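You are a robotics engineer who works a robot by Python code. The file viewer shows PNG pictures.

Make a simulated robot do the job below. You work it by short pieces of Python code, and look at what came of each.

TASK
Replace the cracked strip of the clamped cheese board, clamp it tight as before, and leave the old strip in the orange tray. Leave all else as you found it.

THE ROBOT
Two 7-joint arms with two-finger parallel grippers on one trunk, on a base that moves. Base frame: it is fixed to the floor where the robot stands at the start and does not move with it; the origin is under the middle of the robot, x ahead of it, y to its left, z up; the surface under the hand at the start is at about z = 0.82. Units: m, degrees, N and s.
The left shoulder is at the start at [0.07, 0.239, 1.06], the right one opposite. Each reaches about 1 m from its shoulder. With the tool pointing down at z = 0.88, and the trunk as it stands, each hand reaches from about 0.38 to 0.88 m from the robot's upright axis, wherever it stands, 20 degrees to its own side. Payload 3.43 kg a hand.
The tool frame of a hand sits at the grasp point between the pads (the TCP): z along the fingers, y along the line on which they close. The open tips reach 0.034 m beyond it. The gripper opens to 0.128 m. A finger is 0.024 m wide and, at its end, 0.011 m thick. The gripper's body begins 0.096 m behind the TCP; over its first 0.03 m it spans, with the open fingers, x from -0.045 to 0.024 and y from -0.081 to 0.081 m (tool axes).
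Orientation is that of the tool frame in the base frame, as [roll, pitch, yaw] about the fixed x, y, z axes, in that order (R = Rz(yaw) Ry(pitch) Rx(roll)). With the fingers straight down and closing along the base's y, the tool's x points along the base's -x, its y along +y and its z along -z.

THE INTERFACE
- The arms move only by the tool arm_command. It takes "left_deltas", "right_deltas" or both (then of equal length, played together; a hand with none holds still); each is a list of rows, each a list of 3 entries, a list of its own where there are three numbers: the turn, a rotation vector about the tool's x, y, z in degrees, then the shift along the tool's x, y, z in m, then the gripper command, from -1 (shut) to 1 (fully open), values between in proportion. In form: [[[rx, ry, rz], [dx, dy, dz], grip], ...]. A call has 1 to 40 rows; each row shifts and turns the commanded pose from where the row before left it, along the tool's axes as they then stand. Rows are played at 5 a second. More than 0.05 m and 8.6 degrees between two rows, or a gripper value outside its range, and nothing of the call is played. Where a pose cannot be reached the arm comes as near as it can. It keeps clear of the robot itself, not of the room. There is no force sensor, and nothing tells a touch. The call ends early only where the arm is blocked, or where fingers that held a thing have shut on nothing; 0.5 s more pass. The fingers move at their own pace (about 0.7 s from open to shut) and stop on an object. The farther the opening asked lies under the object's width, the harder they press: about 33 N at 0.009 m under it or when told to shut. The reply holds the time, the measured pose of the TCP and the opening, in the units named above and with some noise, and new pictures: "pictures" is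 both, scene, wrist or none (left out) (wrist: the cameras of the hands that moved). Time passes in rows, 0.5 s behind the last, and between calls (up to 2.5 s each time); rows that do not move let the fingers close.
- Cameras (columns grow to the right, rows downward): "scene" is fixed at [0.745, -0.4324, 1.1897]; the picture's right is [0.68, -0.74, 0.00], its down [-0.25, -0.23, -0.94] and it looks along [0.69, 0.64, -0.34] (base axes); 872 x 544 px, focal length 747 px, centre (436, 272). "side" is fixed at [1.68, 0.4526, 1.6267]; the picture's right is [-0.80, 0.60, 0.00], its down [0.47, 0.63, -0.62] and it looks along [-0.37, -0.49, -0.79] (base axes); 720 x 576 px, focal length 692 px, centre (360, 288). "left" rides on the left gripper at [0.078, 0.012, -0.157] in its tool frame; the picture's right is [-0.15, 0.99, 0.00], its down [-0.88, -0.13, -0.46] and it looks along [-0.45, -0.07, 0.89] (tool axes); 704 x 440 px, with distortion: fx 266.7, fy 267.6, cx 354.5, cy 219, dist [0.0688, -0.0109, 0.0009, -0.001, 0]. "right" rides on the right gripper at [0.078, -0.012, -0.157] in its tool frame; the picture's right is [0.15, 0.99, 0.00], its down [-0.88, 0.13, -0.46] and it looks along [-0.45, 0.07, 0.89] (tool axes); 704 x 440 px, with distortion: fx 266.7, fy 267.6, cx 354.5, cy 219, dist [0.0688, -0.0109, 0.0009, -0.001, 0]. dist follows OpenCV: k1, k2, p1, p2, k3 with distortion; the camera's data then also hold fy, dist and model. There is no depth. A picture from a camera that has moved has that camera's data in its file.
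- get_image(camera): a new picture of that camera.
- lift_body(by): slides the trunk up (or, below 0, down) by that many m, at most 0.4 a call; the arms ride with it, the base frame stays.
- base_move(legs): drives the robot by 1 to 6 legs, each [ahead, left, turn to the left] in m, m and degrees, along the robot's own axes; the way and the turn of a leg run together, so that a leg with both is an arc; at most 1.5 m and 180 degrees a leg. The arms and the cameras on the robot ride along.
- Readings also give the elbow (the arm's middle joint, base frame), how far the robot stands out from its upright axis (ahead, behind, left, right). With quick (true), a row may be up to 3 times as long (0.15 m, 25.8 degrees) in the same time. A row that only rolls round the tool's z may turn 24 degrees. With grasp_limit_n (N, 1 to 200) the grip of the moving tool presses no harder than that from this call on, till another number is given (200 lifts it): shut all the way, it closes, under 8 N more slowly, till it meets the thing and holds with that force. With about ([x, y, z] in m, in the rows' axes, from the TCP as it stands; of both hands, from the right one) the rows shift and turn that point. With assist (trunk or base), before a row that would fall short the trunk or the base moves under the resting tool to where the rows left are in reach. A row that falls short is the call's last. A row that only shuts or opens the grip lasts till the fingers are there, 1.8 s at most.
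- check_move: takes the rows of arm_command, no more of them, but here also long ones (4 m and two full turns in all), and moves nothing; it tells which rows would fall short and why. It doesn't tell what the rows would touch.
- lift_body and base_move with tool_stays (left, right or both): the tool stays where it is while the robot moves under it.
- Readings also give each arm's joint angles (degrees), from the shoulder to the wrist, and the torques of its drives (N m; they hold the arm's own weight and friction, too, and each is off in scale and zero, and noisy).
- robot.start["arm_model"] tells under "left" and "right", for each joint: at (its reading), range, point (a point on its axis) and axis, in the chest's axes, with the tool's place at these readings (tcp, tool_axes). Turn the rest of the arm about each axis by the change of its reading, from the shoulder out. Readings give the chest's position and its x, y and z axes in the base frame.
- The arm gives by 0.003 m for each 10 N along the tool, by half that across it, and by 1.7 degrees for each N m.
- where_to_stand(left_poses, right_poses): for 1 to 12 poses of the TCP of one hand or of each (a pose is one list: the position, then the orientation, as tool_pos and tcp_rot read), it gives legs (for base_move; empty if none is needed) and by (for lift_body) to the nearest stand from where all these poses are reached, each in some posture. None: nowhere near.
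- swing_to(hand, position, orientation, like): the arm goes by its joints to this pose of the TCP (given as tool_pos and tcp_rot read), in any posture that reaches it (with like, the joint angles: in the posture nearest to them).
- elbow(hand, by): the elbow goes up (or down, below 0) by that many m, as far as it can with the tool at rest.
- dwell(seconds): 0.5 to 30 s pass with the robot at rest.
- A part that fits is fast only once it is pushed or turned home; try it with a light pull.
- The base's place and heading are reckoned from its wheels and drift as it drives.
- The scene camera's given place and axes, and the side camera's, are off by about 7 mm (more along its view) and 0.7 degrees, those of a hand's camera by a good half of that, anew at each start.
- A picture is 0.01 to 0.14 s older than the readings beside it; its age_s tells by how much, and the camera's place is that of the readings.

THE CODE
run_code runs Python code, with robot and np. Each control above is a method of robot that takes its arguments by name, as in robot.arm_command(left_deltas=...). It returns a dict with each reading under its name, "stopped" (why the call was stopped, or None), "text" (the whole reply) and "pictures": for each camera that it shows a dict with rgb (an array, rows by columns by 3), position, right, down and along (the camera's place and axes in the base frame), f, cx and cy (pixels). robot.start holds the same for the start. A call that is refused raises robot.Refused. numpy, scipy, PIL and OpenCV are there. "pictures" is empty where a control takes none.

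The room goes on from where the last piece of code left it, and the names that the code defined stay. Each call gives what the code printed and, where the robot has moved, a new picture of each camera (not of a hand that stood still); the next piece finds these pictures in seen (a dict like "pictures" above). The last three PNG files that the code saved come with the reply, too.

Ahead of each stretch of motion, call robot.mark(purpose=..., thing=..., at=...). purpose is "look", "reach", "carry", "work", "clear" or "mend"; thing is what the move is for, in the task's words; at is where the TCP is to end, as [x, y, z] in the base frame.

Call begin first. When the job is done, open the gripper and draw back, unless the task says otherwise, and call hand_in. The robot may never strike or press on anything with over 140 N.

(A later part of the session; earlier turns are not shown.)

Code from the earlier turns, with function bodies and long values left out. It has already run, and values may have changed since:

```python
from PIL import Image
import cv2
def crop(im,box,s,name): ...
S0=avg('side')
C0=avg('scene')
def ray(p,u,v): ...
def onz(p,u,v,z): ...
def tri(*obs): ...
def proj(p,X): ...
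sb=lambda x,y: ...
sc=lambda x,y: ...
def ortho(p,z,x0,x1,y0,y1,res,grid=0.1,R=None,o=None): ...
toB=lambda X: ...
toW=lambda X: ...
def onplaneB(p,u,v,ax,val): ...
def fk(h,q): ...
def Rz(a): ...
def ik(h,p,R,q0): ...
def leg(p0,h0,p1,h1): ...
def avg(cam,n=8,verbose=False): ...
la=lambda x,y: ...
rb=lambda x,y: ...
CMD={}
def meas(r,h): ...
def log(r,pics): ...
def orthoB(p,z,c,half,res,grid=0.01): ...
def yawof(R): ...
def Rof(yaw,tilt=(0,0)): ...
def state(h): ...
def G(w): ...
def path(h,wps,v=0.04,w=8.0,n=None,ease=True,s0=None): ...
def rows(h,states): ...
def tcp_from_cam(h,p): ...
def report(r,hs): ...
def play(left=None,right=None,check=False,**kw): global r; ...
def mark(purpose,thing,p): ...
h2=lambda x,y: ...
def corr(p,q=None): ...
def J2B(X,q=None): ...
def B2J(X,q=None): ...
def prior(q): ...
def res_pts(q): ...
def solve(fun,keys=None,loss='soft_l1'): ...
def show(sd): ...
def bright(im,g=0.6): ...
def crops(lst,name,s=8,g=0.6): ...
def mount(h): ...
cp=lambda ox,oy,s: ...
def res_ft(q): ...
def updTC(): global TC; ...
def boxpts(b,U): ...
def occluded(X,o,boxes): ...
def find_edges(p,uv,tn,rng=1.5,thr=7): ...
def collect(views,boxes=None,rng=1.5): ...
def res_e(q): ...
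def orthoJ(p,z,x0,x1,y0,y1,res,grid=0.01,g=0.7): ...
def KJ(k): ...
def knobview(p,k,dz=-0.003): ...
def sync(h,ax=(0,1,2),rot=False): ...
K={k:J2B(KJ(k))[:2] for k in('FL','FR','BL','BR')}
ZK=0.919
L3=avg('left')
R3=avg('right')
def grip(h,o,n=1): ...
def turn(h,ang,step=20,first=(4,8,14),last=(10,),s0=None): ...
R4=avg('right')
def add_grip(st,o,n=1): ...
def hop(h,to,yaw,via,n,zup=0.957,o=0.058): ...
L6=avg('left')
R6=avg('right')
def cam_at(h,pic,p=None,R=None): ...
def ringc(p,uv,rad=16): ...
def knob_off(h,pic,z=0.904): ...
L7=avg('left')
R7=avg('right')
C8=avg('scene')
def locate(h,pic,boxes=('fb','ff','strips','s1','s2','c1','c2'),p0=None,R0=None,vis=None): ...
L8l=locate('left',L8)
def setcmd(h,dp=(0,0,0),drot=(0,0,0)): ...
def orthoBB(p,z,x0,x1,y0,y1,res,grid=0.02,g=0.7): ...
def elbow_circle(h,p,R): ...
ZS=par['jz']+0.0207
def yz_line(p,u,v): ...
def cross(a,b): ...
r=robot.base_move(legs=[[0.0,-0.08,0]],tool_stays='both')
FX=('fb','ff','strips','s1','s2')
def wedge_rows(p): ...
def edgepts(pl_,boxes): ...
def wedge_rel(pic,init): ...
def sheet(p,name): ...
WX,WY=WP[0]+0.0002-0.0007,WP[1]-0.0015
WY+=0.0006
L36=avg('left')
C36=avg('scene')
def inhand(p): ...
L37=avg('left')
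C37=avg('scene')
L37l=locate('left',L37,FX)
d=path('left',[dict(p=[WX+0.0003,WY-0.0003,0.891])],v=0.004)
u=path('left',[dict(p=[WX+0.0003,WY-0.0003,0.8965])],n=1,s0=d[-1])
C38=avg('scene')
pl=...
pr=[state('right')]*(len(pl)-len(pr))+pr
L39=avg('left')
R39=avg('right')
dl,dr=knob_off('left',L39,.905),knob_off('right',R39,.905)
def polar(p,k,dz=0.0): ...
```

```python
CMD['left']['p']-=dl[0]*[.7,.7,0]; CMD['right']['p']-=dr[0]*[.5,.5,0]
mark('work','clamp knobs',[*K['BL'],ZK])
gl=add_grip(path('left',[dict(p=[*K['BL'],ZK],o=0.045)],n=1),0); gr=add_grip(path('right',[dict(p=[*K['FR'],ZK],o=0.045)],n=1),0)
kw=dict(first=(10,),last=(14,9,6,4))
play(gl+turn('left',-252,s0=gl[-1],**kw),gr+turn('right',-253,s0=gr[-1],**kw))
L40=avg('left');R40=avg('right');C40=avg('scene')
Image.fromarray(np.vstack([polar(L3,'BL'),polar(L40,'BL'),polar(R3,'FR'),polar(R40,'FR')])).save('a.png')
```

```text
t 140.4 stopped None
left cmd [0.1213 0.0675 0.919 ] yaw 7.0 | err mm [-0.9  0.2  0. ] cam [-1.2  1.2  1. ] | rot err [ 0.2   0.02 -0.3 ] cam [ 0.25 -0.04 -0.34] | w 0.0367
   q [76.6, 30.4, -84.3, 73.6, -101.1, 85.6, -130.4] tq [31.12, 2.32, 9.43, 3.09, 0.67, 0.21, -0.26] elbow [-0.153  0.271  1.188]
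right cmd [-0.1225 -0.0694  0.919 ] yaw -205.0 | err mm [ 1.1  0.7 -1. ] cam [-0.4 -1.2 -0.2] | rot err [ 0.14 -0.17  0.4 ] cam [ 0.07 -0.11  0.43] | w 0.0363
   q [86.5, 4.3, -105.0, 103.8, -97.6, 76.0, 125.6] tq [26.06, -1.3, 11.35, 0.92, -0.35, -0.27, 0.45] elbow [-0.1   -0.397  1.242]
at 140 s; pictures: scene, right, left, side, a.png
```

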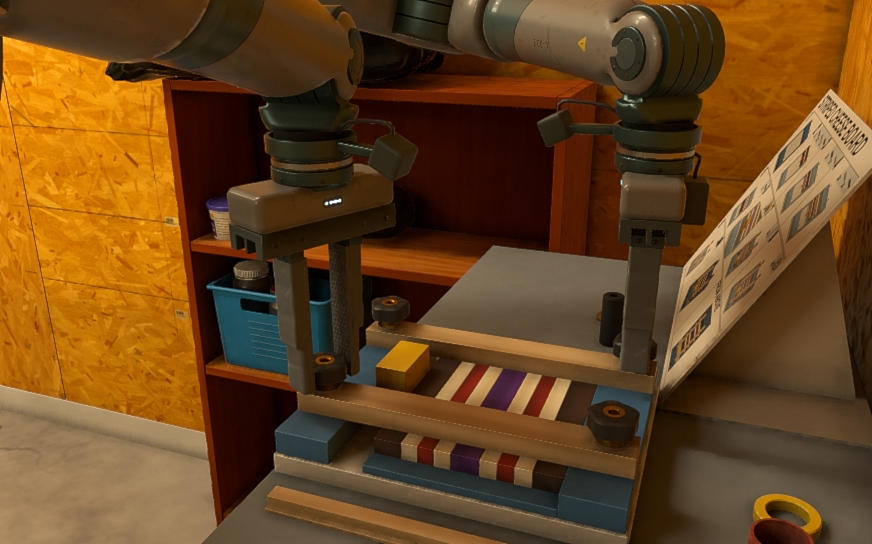

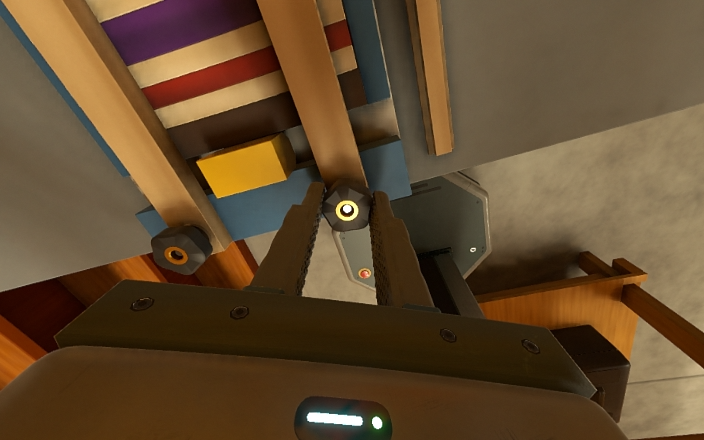

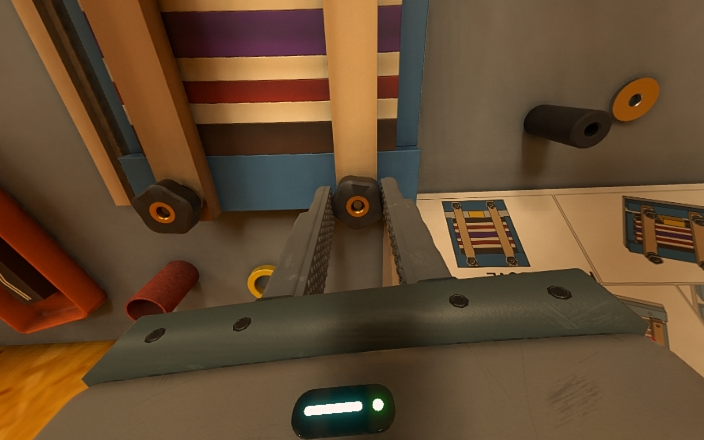

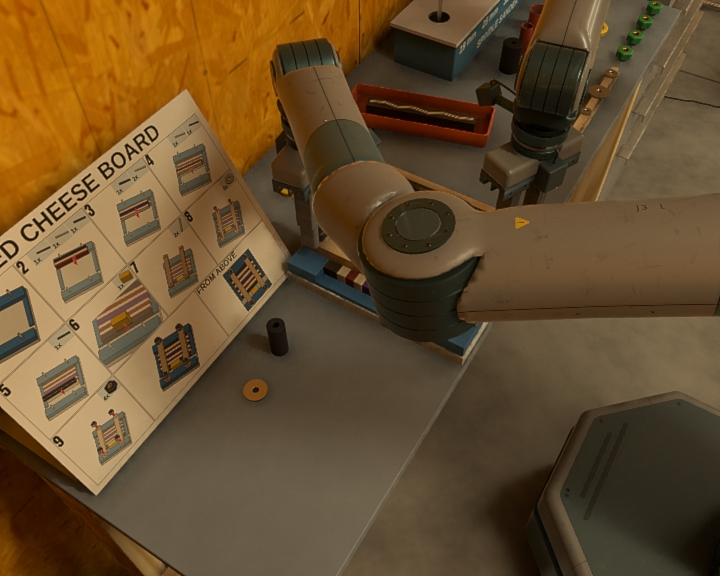

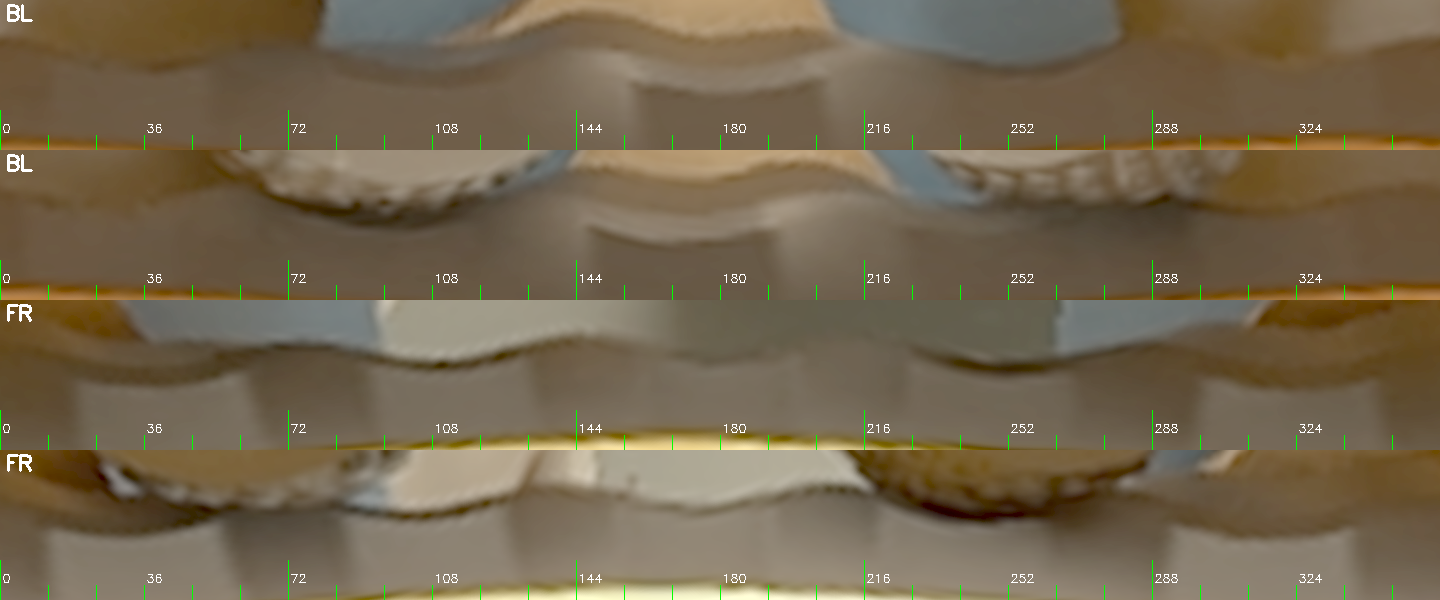

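```python
play(turn('left',-15,step=5,first=(),last=()),turn('right',-18,step=6,first=(),last=()))
L41=avg('left');R41=avg('right');C41=avg('scene')
Image.fromarray(np.vstack([polar(L3,'BL'),polar(L40,'BL'),polar(L41,'BL'),polar(R3,'FR'),polar(R40,'FR'),polar(R41,'FR')])).save('a.png')
crops([(C41,(285,340,365,410)),(C0,(285,340,365,410))],'b.png',10)
```

```text
t 141.5 stopped None
left cmd [0.1213 0.0675 0.919 ] yaw -8.0 | err mm [-0.9  0.2  0. ] cam [-0.   0.5 -0.6] | rot err [ 0.07 -0.21  0.1 ] cam [ 0.14 -0.1   0.19] | w 0.0367
   q [76.8, 30.4, -85.1, 73.6, -100.8, 84.9, -144.8] tq [31.5, 2.91, 9.08, 1.94, 0.26, 0.61, -0.36] elbow [-0.153  0.269  1.193]
right cmd [-0.1225 -0.0694  0.919 ] yaw -223.0 | err mm [ 1.1  0.9 -1. ] cam [-0.9 -0.7 -1.1] | rot err [ 0.01 -0.14  0.9 ] cam [ 0.16 -0.12  1.02] | w 0.0363
   q [85.9, 4.4, -104.6, 103.7, -98.2, 76.5, 143.1] tq [26.01, -0.07, 9.73, 1.02, -0.07, 0.28, 0.87] elbow [-0.099 -0.396  1.241]
at 142 s; pictures: scene, right, left, side, a.png, b.png
```

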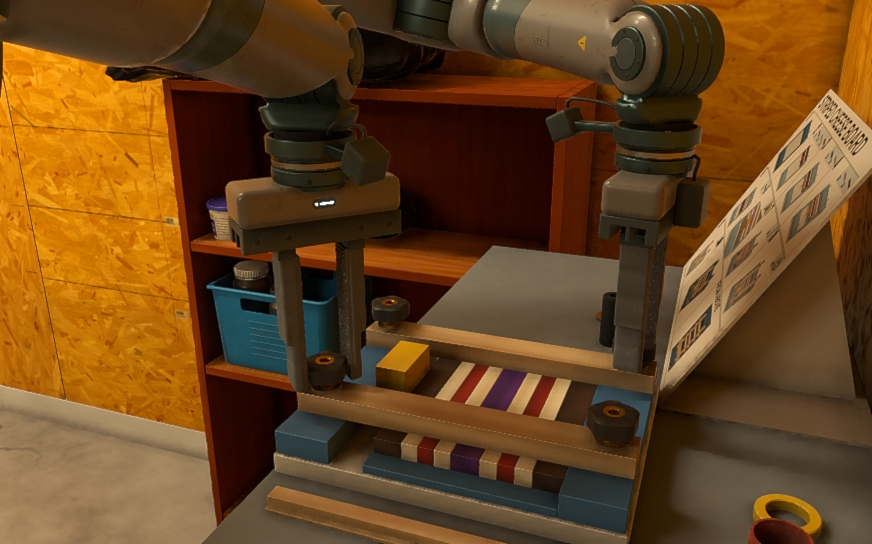

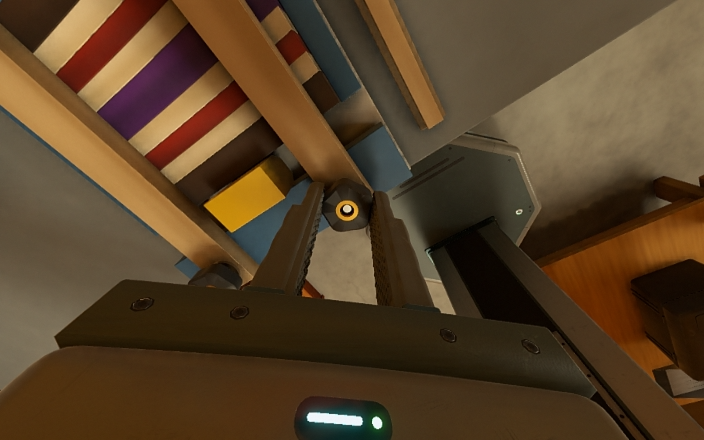

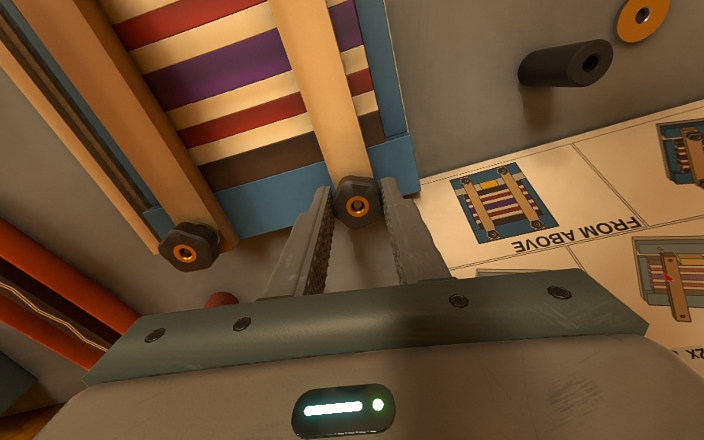

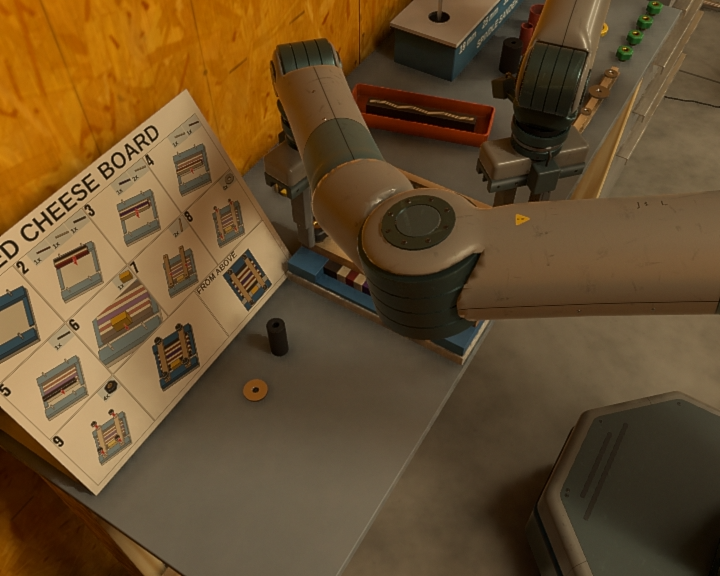

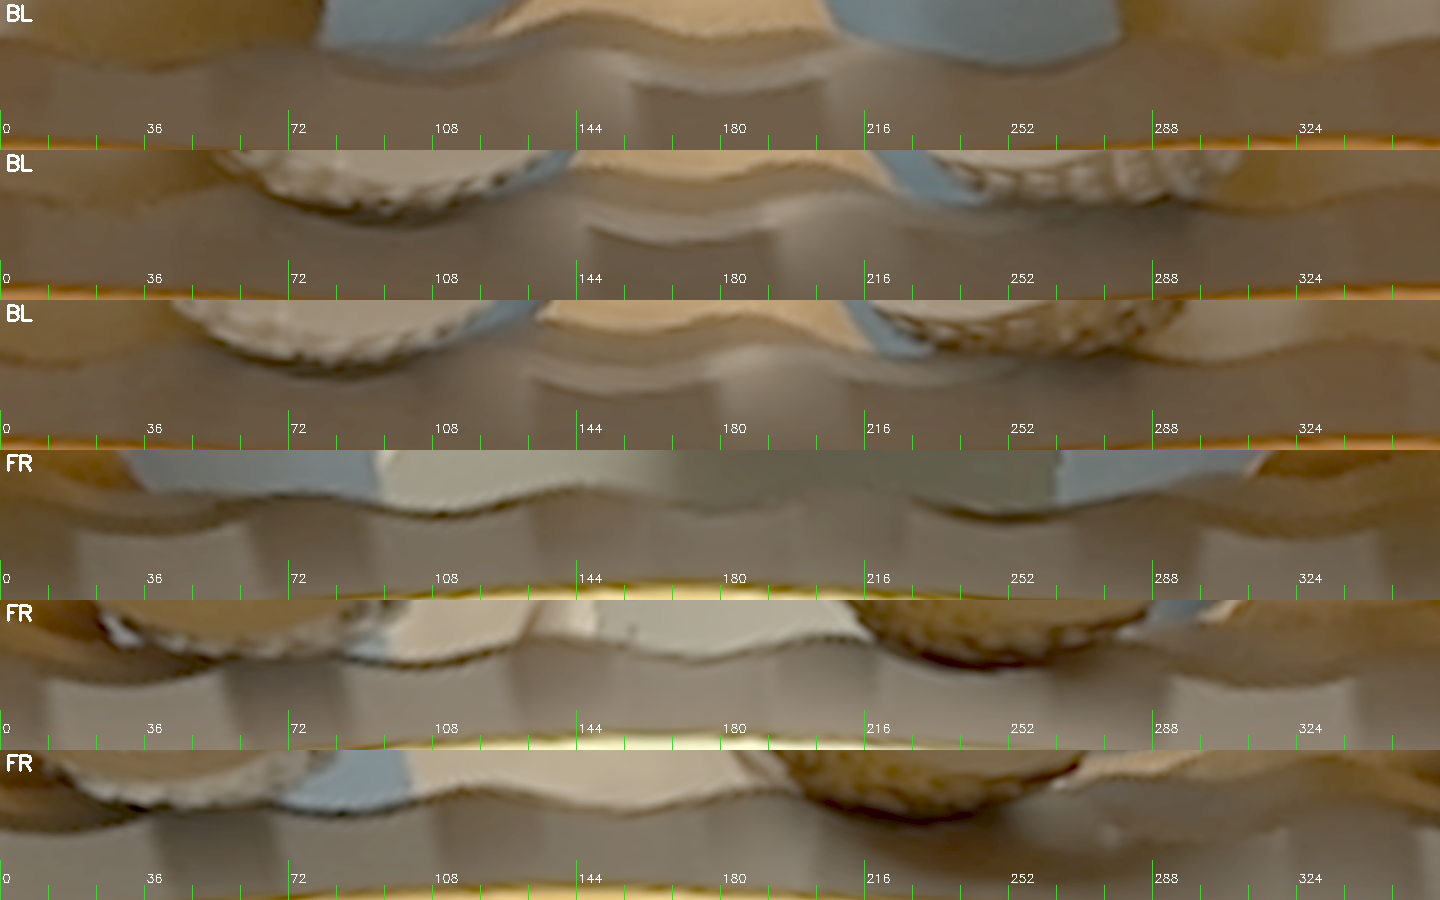

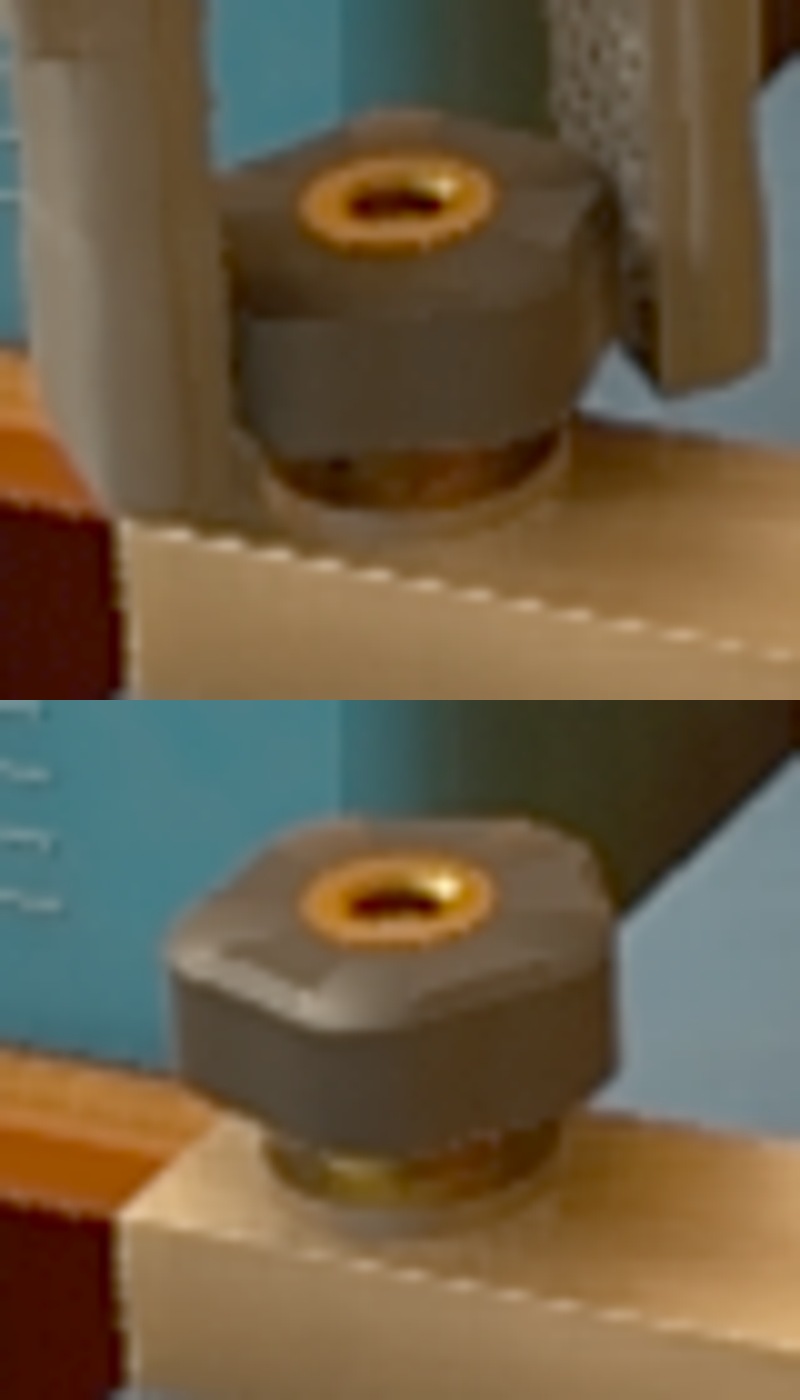

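```python
play(turn('left',-6,step=3,first=(),last=()))
report(r,['right'])
L42=avg('left');R42=avg('right')
Image.fromarray(np.vstack([polar(L3,'BL'),polar(L41,'BL'),polar(L42,'BL'),polar(R3,'FR'),polar(R41,'FR'),polar(R42,'FR')])).save('a.png')
```

```text
t 142.5 stopped None
left cmd [0.1213 0.0675 0.919 ] yaw -14.0 | err mm [-0.9  0.2  0. ] cam [-1.4  2.1 -0.8] | rot err [ 0.07 -0.12  0.2 ] cam [ 0.12 -0.17  0.32] | w 0.0367
   q [77.0, 30.4, -85.4, 73.6, -100.6, 84.7, -150.7] tq [30.94, 3.27, 8.73, 2.26, 0.14, 0.64, -0.43] elbow [-0.152  0.271  1.194]
t 142.5 stopped None
right cmd [-0.1225 -0.0694  0.919 ] yaw -223.0 | err mm [ 1.2  0.9 -1. ] cam [-0.1 -0.6 -0.9] | rot err [ 0.21 -0.06  0.5 ] cam [ 0.19 -0.02  0.41] | w 0.0363
   q [85.8, 4.4, -104.5, 103.6, -98.0, 76.5, 143.3] tq [26.17, 0.01, 10.34, 0.54, 0.04, 0.79, 0.66] elbow [-0.099 -0.398  1.238]
at 143 s; pictures: scene, left, side, a.png
```

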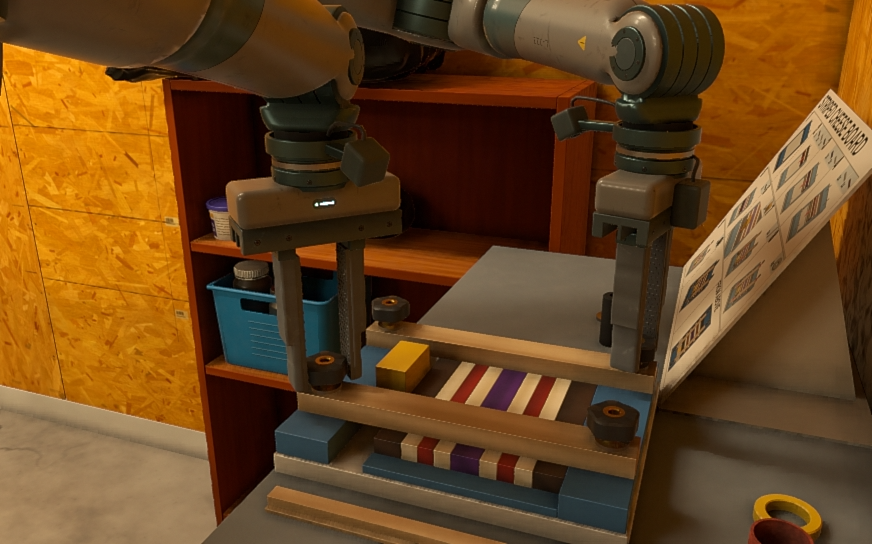

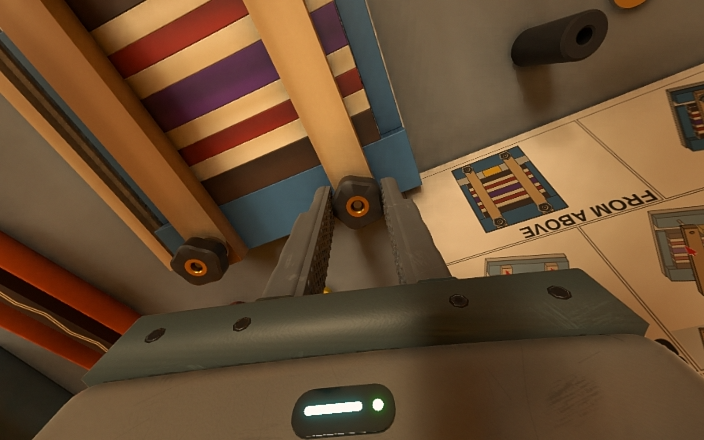

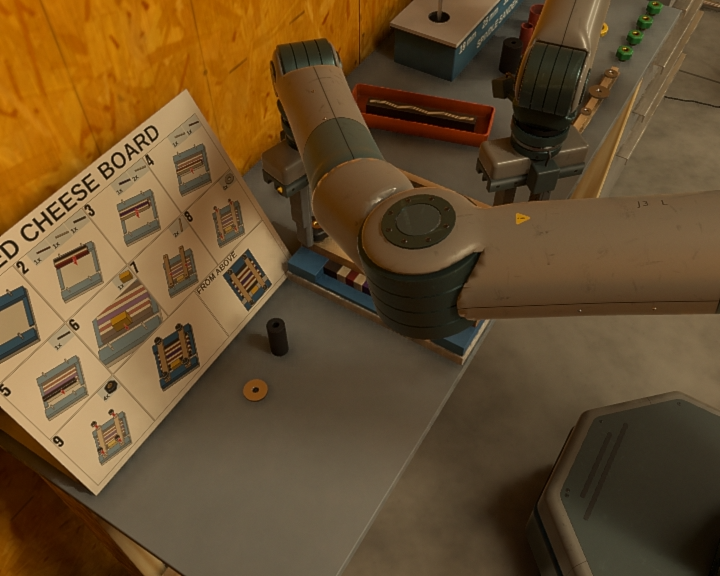

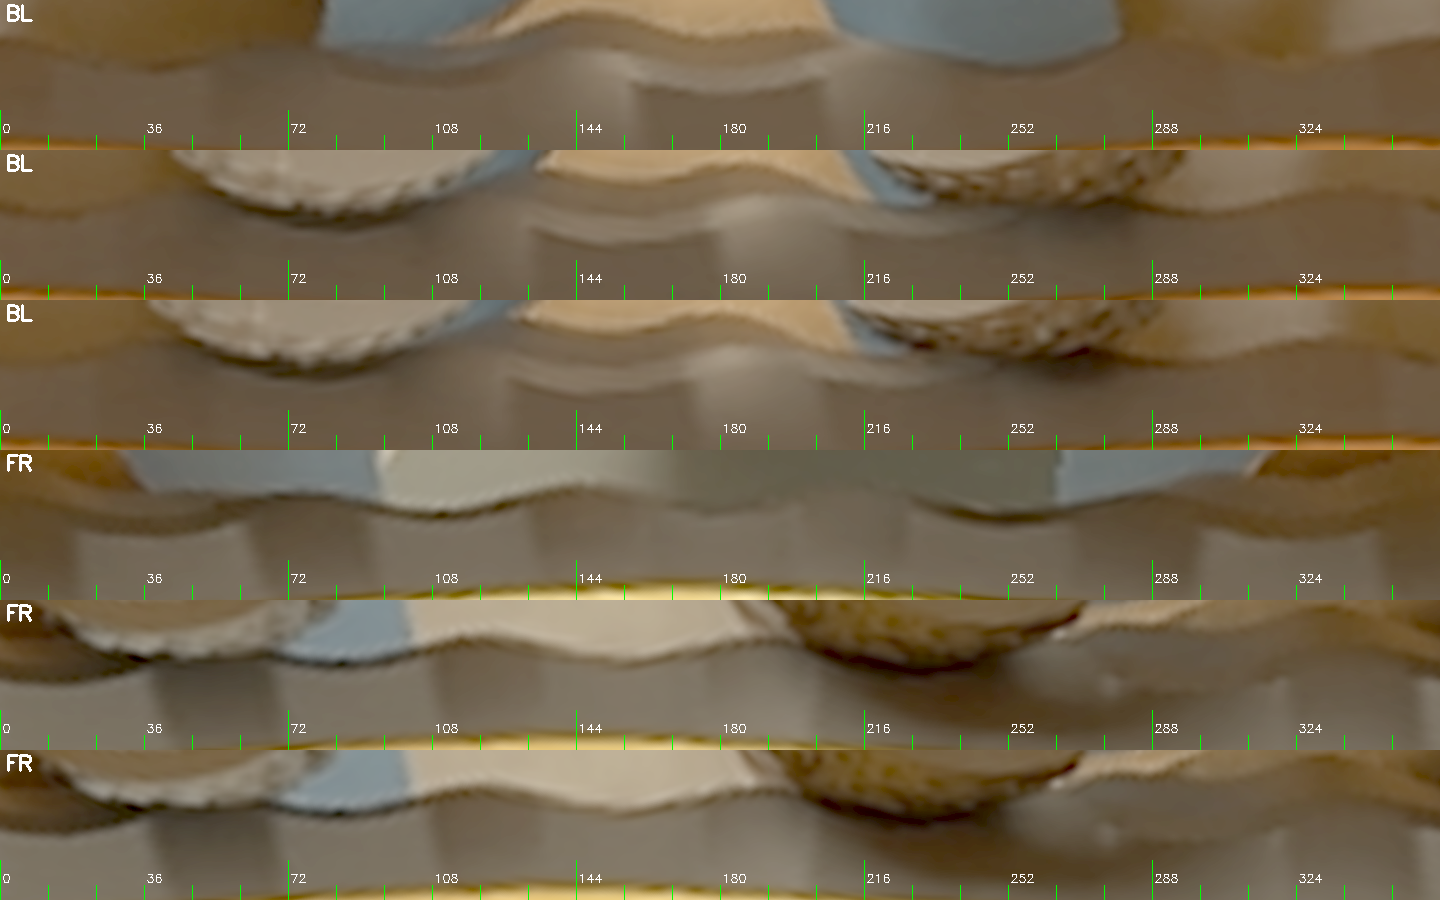

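```python
mark('clear','clamp knobs',[*K['BL'],ZK])
play(grip('left',0.058),grip('right',0.058))
L43=avg('left');R43=avg('right')
pl=hop('left',[*K['FL'],ZK+.0005],257,(0,0.09),35); pr=hop('right',[*K['BR'],ZK+.0005],14,(0,-0.09),35)
t=robot.check_move(left_deltas=rows('left',pl),right_deltas=rows('right',pr))['text']; print(t); assert 'every row is in reach' in t
mark('reach','clamp knobs',[*K['FL'],ZK])
play(pl,pr)
L44=avg('left');R44=avg('right');C44=avg('scene')
dl,dr=knob_off('left',L44,.905),knob_off('right',R44,.905);print(dl,dr)
Image.fromarray(np.vstack([polar(L43,'BL'),polar(R43,'FR'),polar(L44,'FL',.001),polar(R44,'BR',.001)])).save('a.png')
```

```text
t 143.8 stopped None
left cmd [0.1213 0.0675 0.919 ] yaw -14.0 | err mm [-1.4  0.   0.2] cam [-0.4  0.4 -0.7] | rot err [ 0.19 -0.05 -0.4 ] cam [-0.02 -0.05 -0.26] | w 0.0585
   q [77.0, 30.4, -85.4, 73.5, -100.5, 84.7, -151.3] tq [30.89, 2.41, 9.33, 1.5, 0.0, 0.0, -0.14] elbow [-0.152  0.271  1.194]
right cmd [-0.1225 -0.0694  0.919 ] yaw -223.0 | err mm [ 1.7 -0.1  1.4] cam [ 0.5 -0.4  0.7] | rot err [ 0.07  0.07 -0.1 ] cam [ 0.12  0.06 -0.12] | w 0.0582
   q [85.9, 4.4, -104.4, 103.3, -97.8, 76.6, 143.6] tq [24.52, -1.18, 9.47, 1.43, 0.36, 0.07, 0.19] elbow [-0.097 -0.397  1.238]
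every row is in reach
t 151.8 stopped None
left cmd [-0.1227  0.0672  0.9195] yaw 257.0 | err mm [-0.1  1.2 -0.1] cam [-0.8  1.2 -1.2] | rot err [-0.29  0.07 -0.4 ] cam [-0.39  0.02 -0.36] | w 0.0585
   q [56.3, 47.1, -68.0, 125.2, -110.7, 99.2, 148.5] tq [20.94, 6.68, 8.4, 3.43, -0.02, 0.01, -0.2] elbow [-0.262  0.378  1.116]
right cmd [ 0.1215 -0.069   0.9195] yaw 14.0 | err mm [ 1.7  1.6 -0.7] cam [ 1.5  1.5 -0.1] | rot err [-0.05  0.19  0.1 ] cam [-0.01  0.18  0.02] | w 0.0582
   q [83.4, -7.4, -100.4, 44.2, -87.7, 78.6, -142.0] tq [29.6, -2.07, 6.54, 0.62, 0.34, 0.13, 0.24] elbow [-0.113 -0.31   1.224]
(array([-0.0005, -0.0022, -0.0145]), array([358.3507, 208.9825]), array([20.6744, 22.5151])) (array([ 0.0003,  0.0004, -0.0145]), array([347.4382, 210.6052]), array([20.5224, 22.4428]))
at 152 s; pictures: scene, right, left, side, a.png
```

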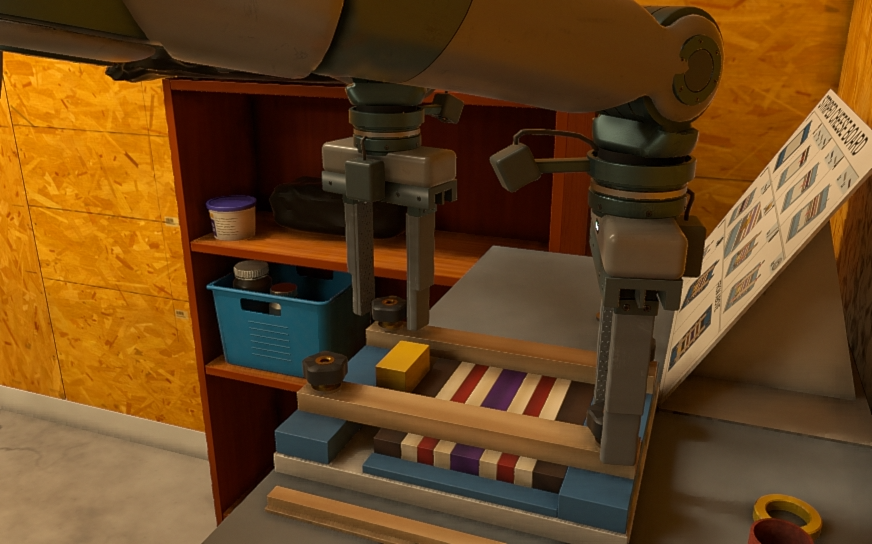

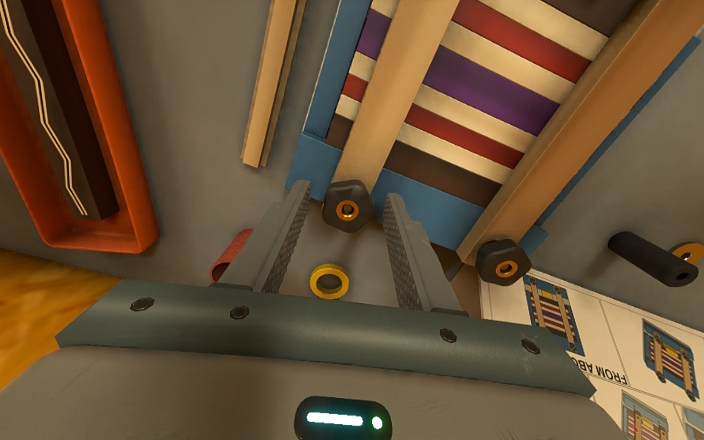

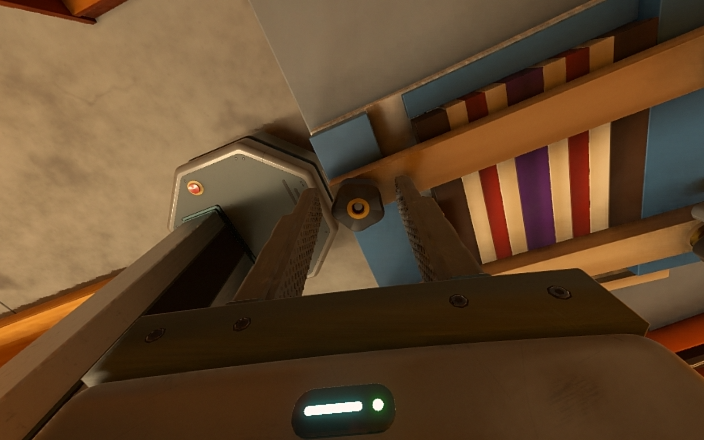

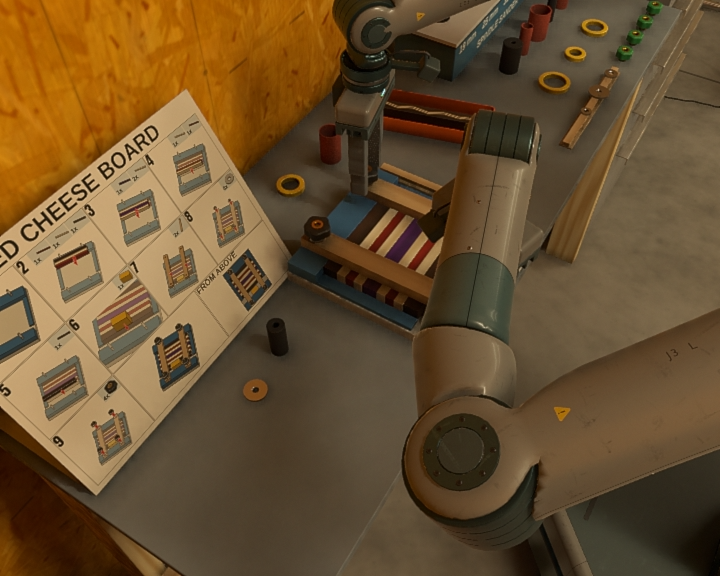

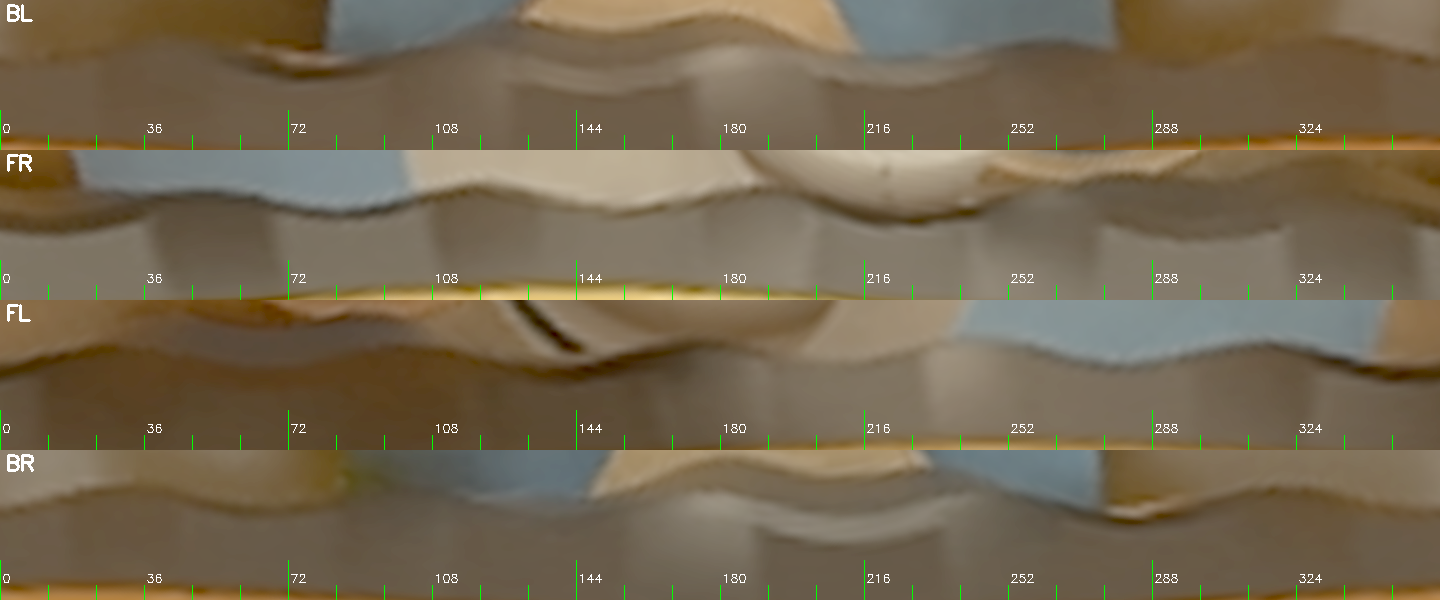

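```python
CMD['left']['p']-=dl[0]*[.7,.7,0]; CMD['right']['p']-=dr[0]*[.3,.3,0]
mark('work','clamp knobs',[*K['FL'],ZK])
gl=add_grip(path('left',[dict(p=[*K['FL'],ZK],o=0.045)],n=1),0); gr=add_grip(path('right',[dict(p=[*K['BR'],ZK],o=0.045)],n=1),0)
kw=dict(first=(10,),last=(14,10,7,6,5,4))
play(gl+turn('left',-269,s0=gl[-1],**kw),gr+turn('right',-274,s0=gr[-1],**kw))
L45=avg('left');R45=avg('right');C45=avg('scene')
Image.fromarray(np.vstack([polar(L6,'FL'),polar(L45,'FL'),polar(R6,'BR'),polar(R45,'BR')])).save('a.png')
```

```text
t 156.5 stopped None
left cmd [-0.1227  0.0672  0.919 ] yaw -12.0 | err mm [-2.3 -0.7  0. ] cam [-1.8  0.2  0.4] | rot err [0.12 0.08 0.7 ] cam [0.2  0.1  0.74] | w 0.0368
   q [76.3, 48.8, -94.0, 125.5, -105.9, 83.8, -113.5] tq [24.12, 4.17, 9.85, 1.71, -0.63, -0.05, -0.69] elbow [-0.23   0.382  1.205]
right cmd [ 0.1215 -0.069   0.919 ] yaw -260.0 | err mm [ 0.4  1.8 -1.4] cam [ 0.6  1.1 -1.3] | rot err [0.1  0.02 0.1 ] cam [ 0.18 -0.01  0.21] | w 0.0363
   q [85.3, -7.3, -105.6, 45.4, -82.8, 75.8, 132.3] tq [31.43, 0.84, 5.58, -0.65, 0.25, 1.16, 0.42] elbow [-0.107 -0.311  1.234]
at 156 s; pictures: scene, right, left, side, a.png
```

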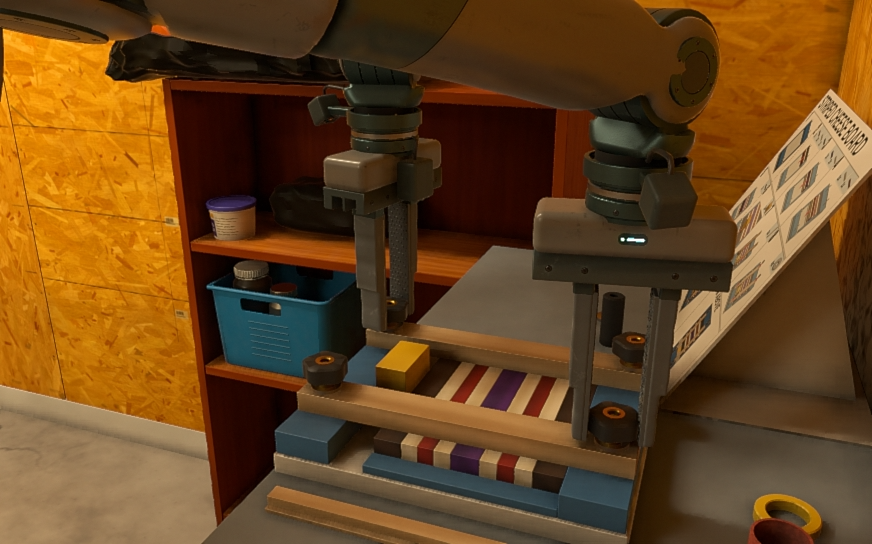

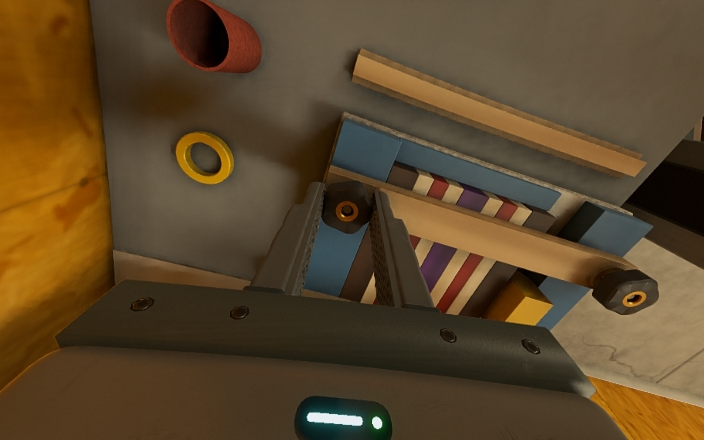

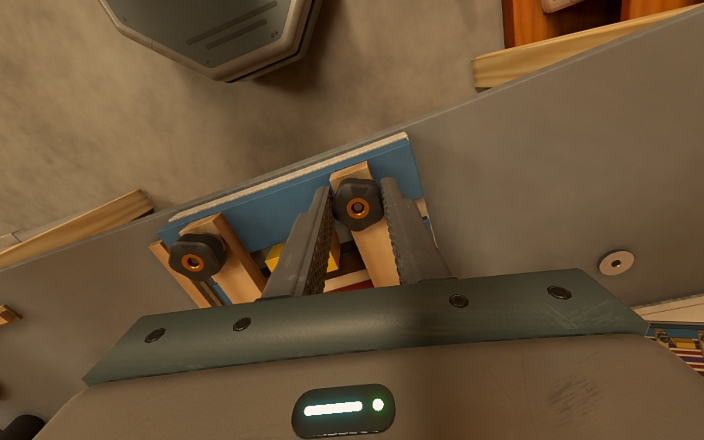

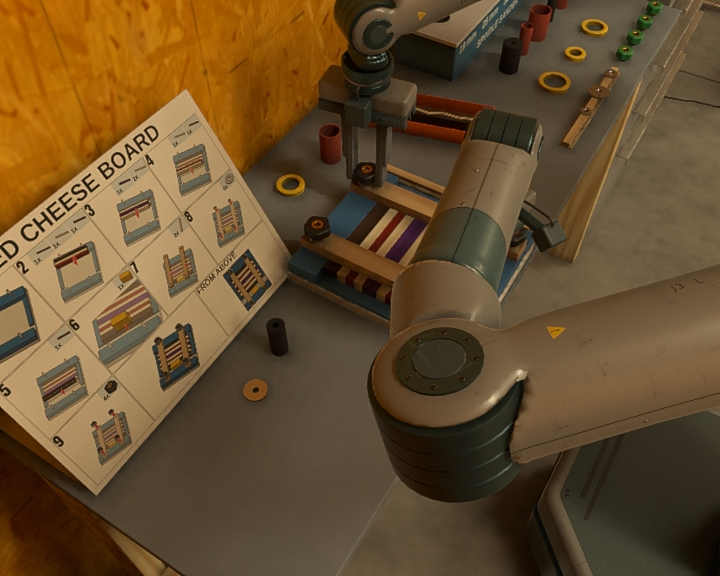

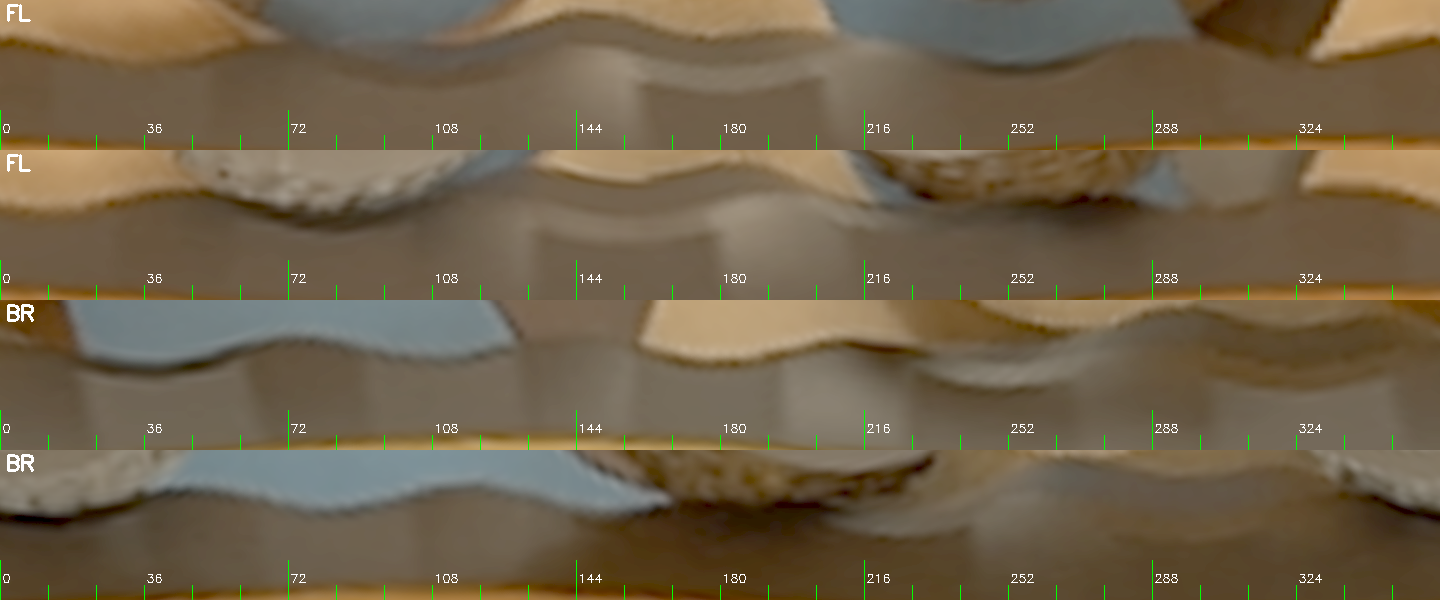

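```python
gl,gr=grip('left',0.062),grip('right',0.062)
pl=path('left',[dict(dp=[0,0,0.04],v=0.016),dict(p=[-0.14,0.13,1.08],yaw=0,o=0.128)],s0=gl[-1],v=0.025)
pr=path('right',[dict(dp=[-0.001,0,0.04],v=0.016,yaw=-250),dict(p=[0.04,-0.15,1.05],yaw=-205,o=0.128),dict(p=[-0.16,-0.36,1.09],yaw=-140)],s0=gr[-1])
t=robot.check_move(left_deltas=rows('left',gl+pl+[pl[-1]]*(len(pr)-len(pl))),right_deltas=rows('right',gr+pr))['text']; print(t); assert 'every row is in reach' in t
mark('clear','clamped cheese board',pl[-1][:3])
play(gl+pl,gr+pr)
C46=avg('scene');S46=avg('side');L46=avg('left')
crops([(C46,(260,285,680,544)),(C0,(260,285,680,544))],'a.png',3,.7)
crops([(S46,(320,60,520,170)),(S0,(320,60,520,170))],'b.png',4,.7)
print([wedge_rows(p) for p in (C0,C46)])
for k in K:
    uv=proj(corr(C0),toW(J2B(KJ(k))))[0]; print(k,ringc(C46,uv,11)[0]-ringc(C0,uv,11)[0])
```

```text
every row is in reach
t 161.9 stopped None
left cmd [-0.14  0.13  1.08] yaw 0.0 | err mm [-1.3  1.   1.4] cam [-0.9  1.3  0.7] | rot err [-0.2 -0.2 -0.2] cam [-0.11 -0.17 -0.12] | w 0.1277
   q [90.1, 60.1, -83.8, 130.9, -86.1, 94.4, -109.2] tq [19.09, 0.99, 8.64, -0.21, 0.01, 0.0, -0.14] elbow [-0.287  0.435  1.289]
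right cmd [-0.16 -0.36  1.09] yaw -140.0 | err mm [ 3.4 -0.5 -1.2] cam [ 2.2 -0.3  0.1] | rot err [ 0.13 -0.15 -0.2 ] cam [ 0.16 -0.11 -0.14] | w 0.1277
   q [102.6, 48.1, -97.3, 134.0, -82.8, 85.5, 45.4] tq [18.58, -2.87, 7.49, -0.01, 0.3, -0.03, 0.22] elbow [-0.225 -0.694  1.349]
[np.float64(369.64), np.float64(369.67)]
FL [-0.0256 -0.0597]
FR [-0.0347  0.0444]
BL [-0.0672  0.1524]
BR [0.0374 0.1155]
at 162 s; pictures: scene, right, left, side, a.png, b.png
```

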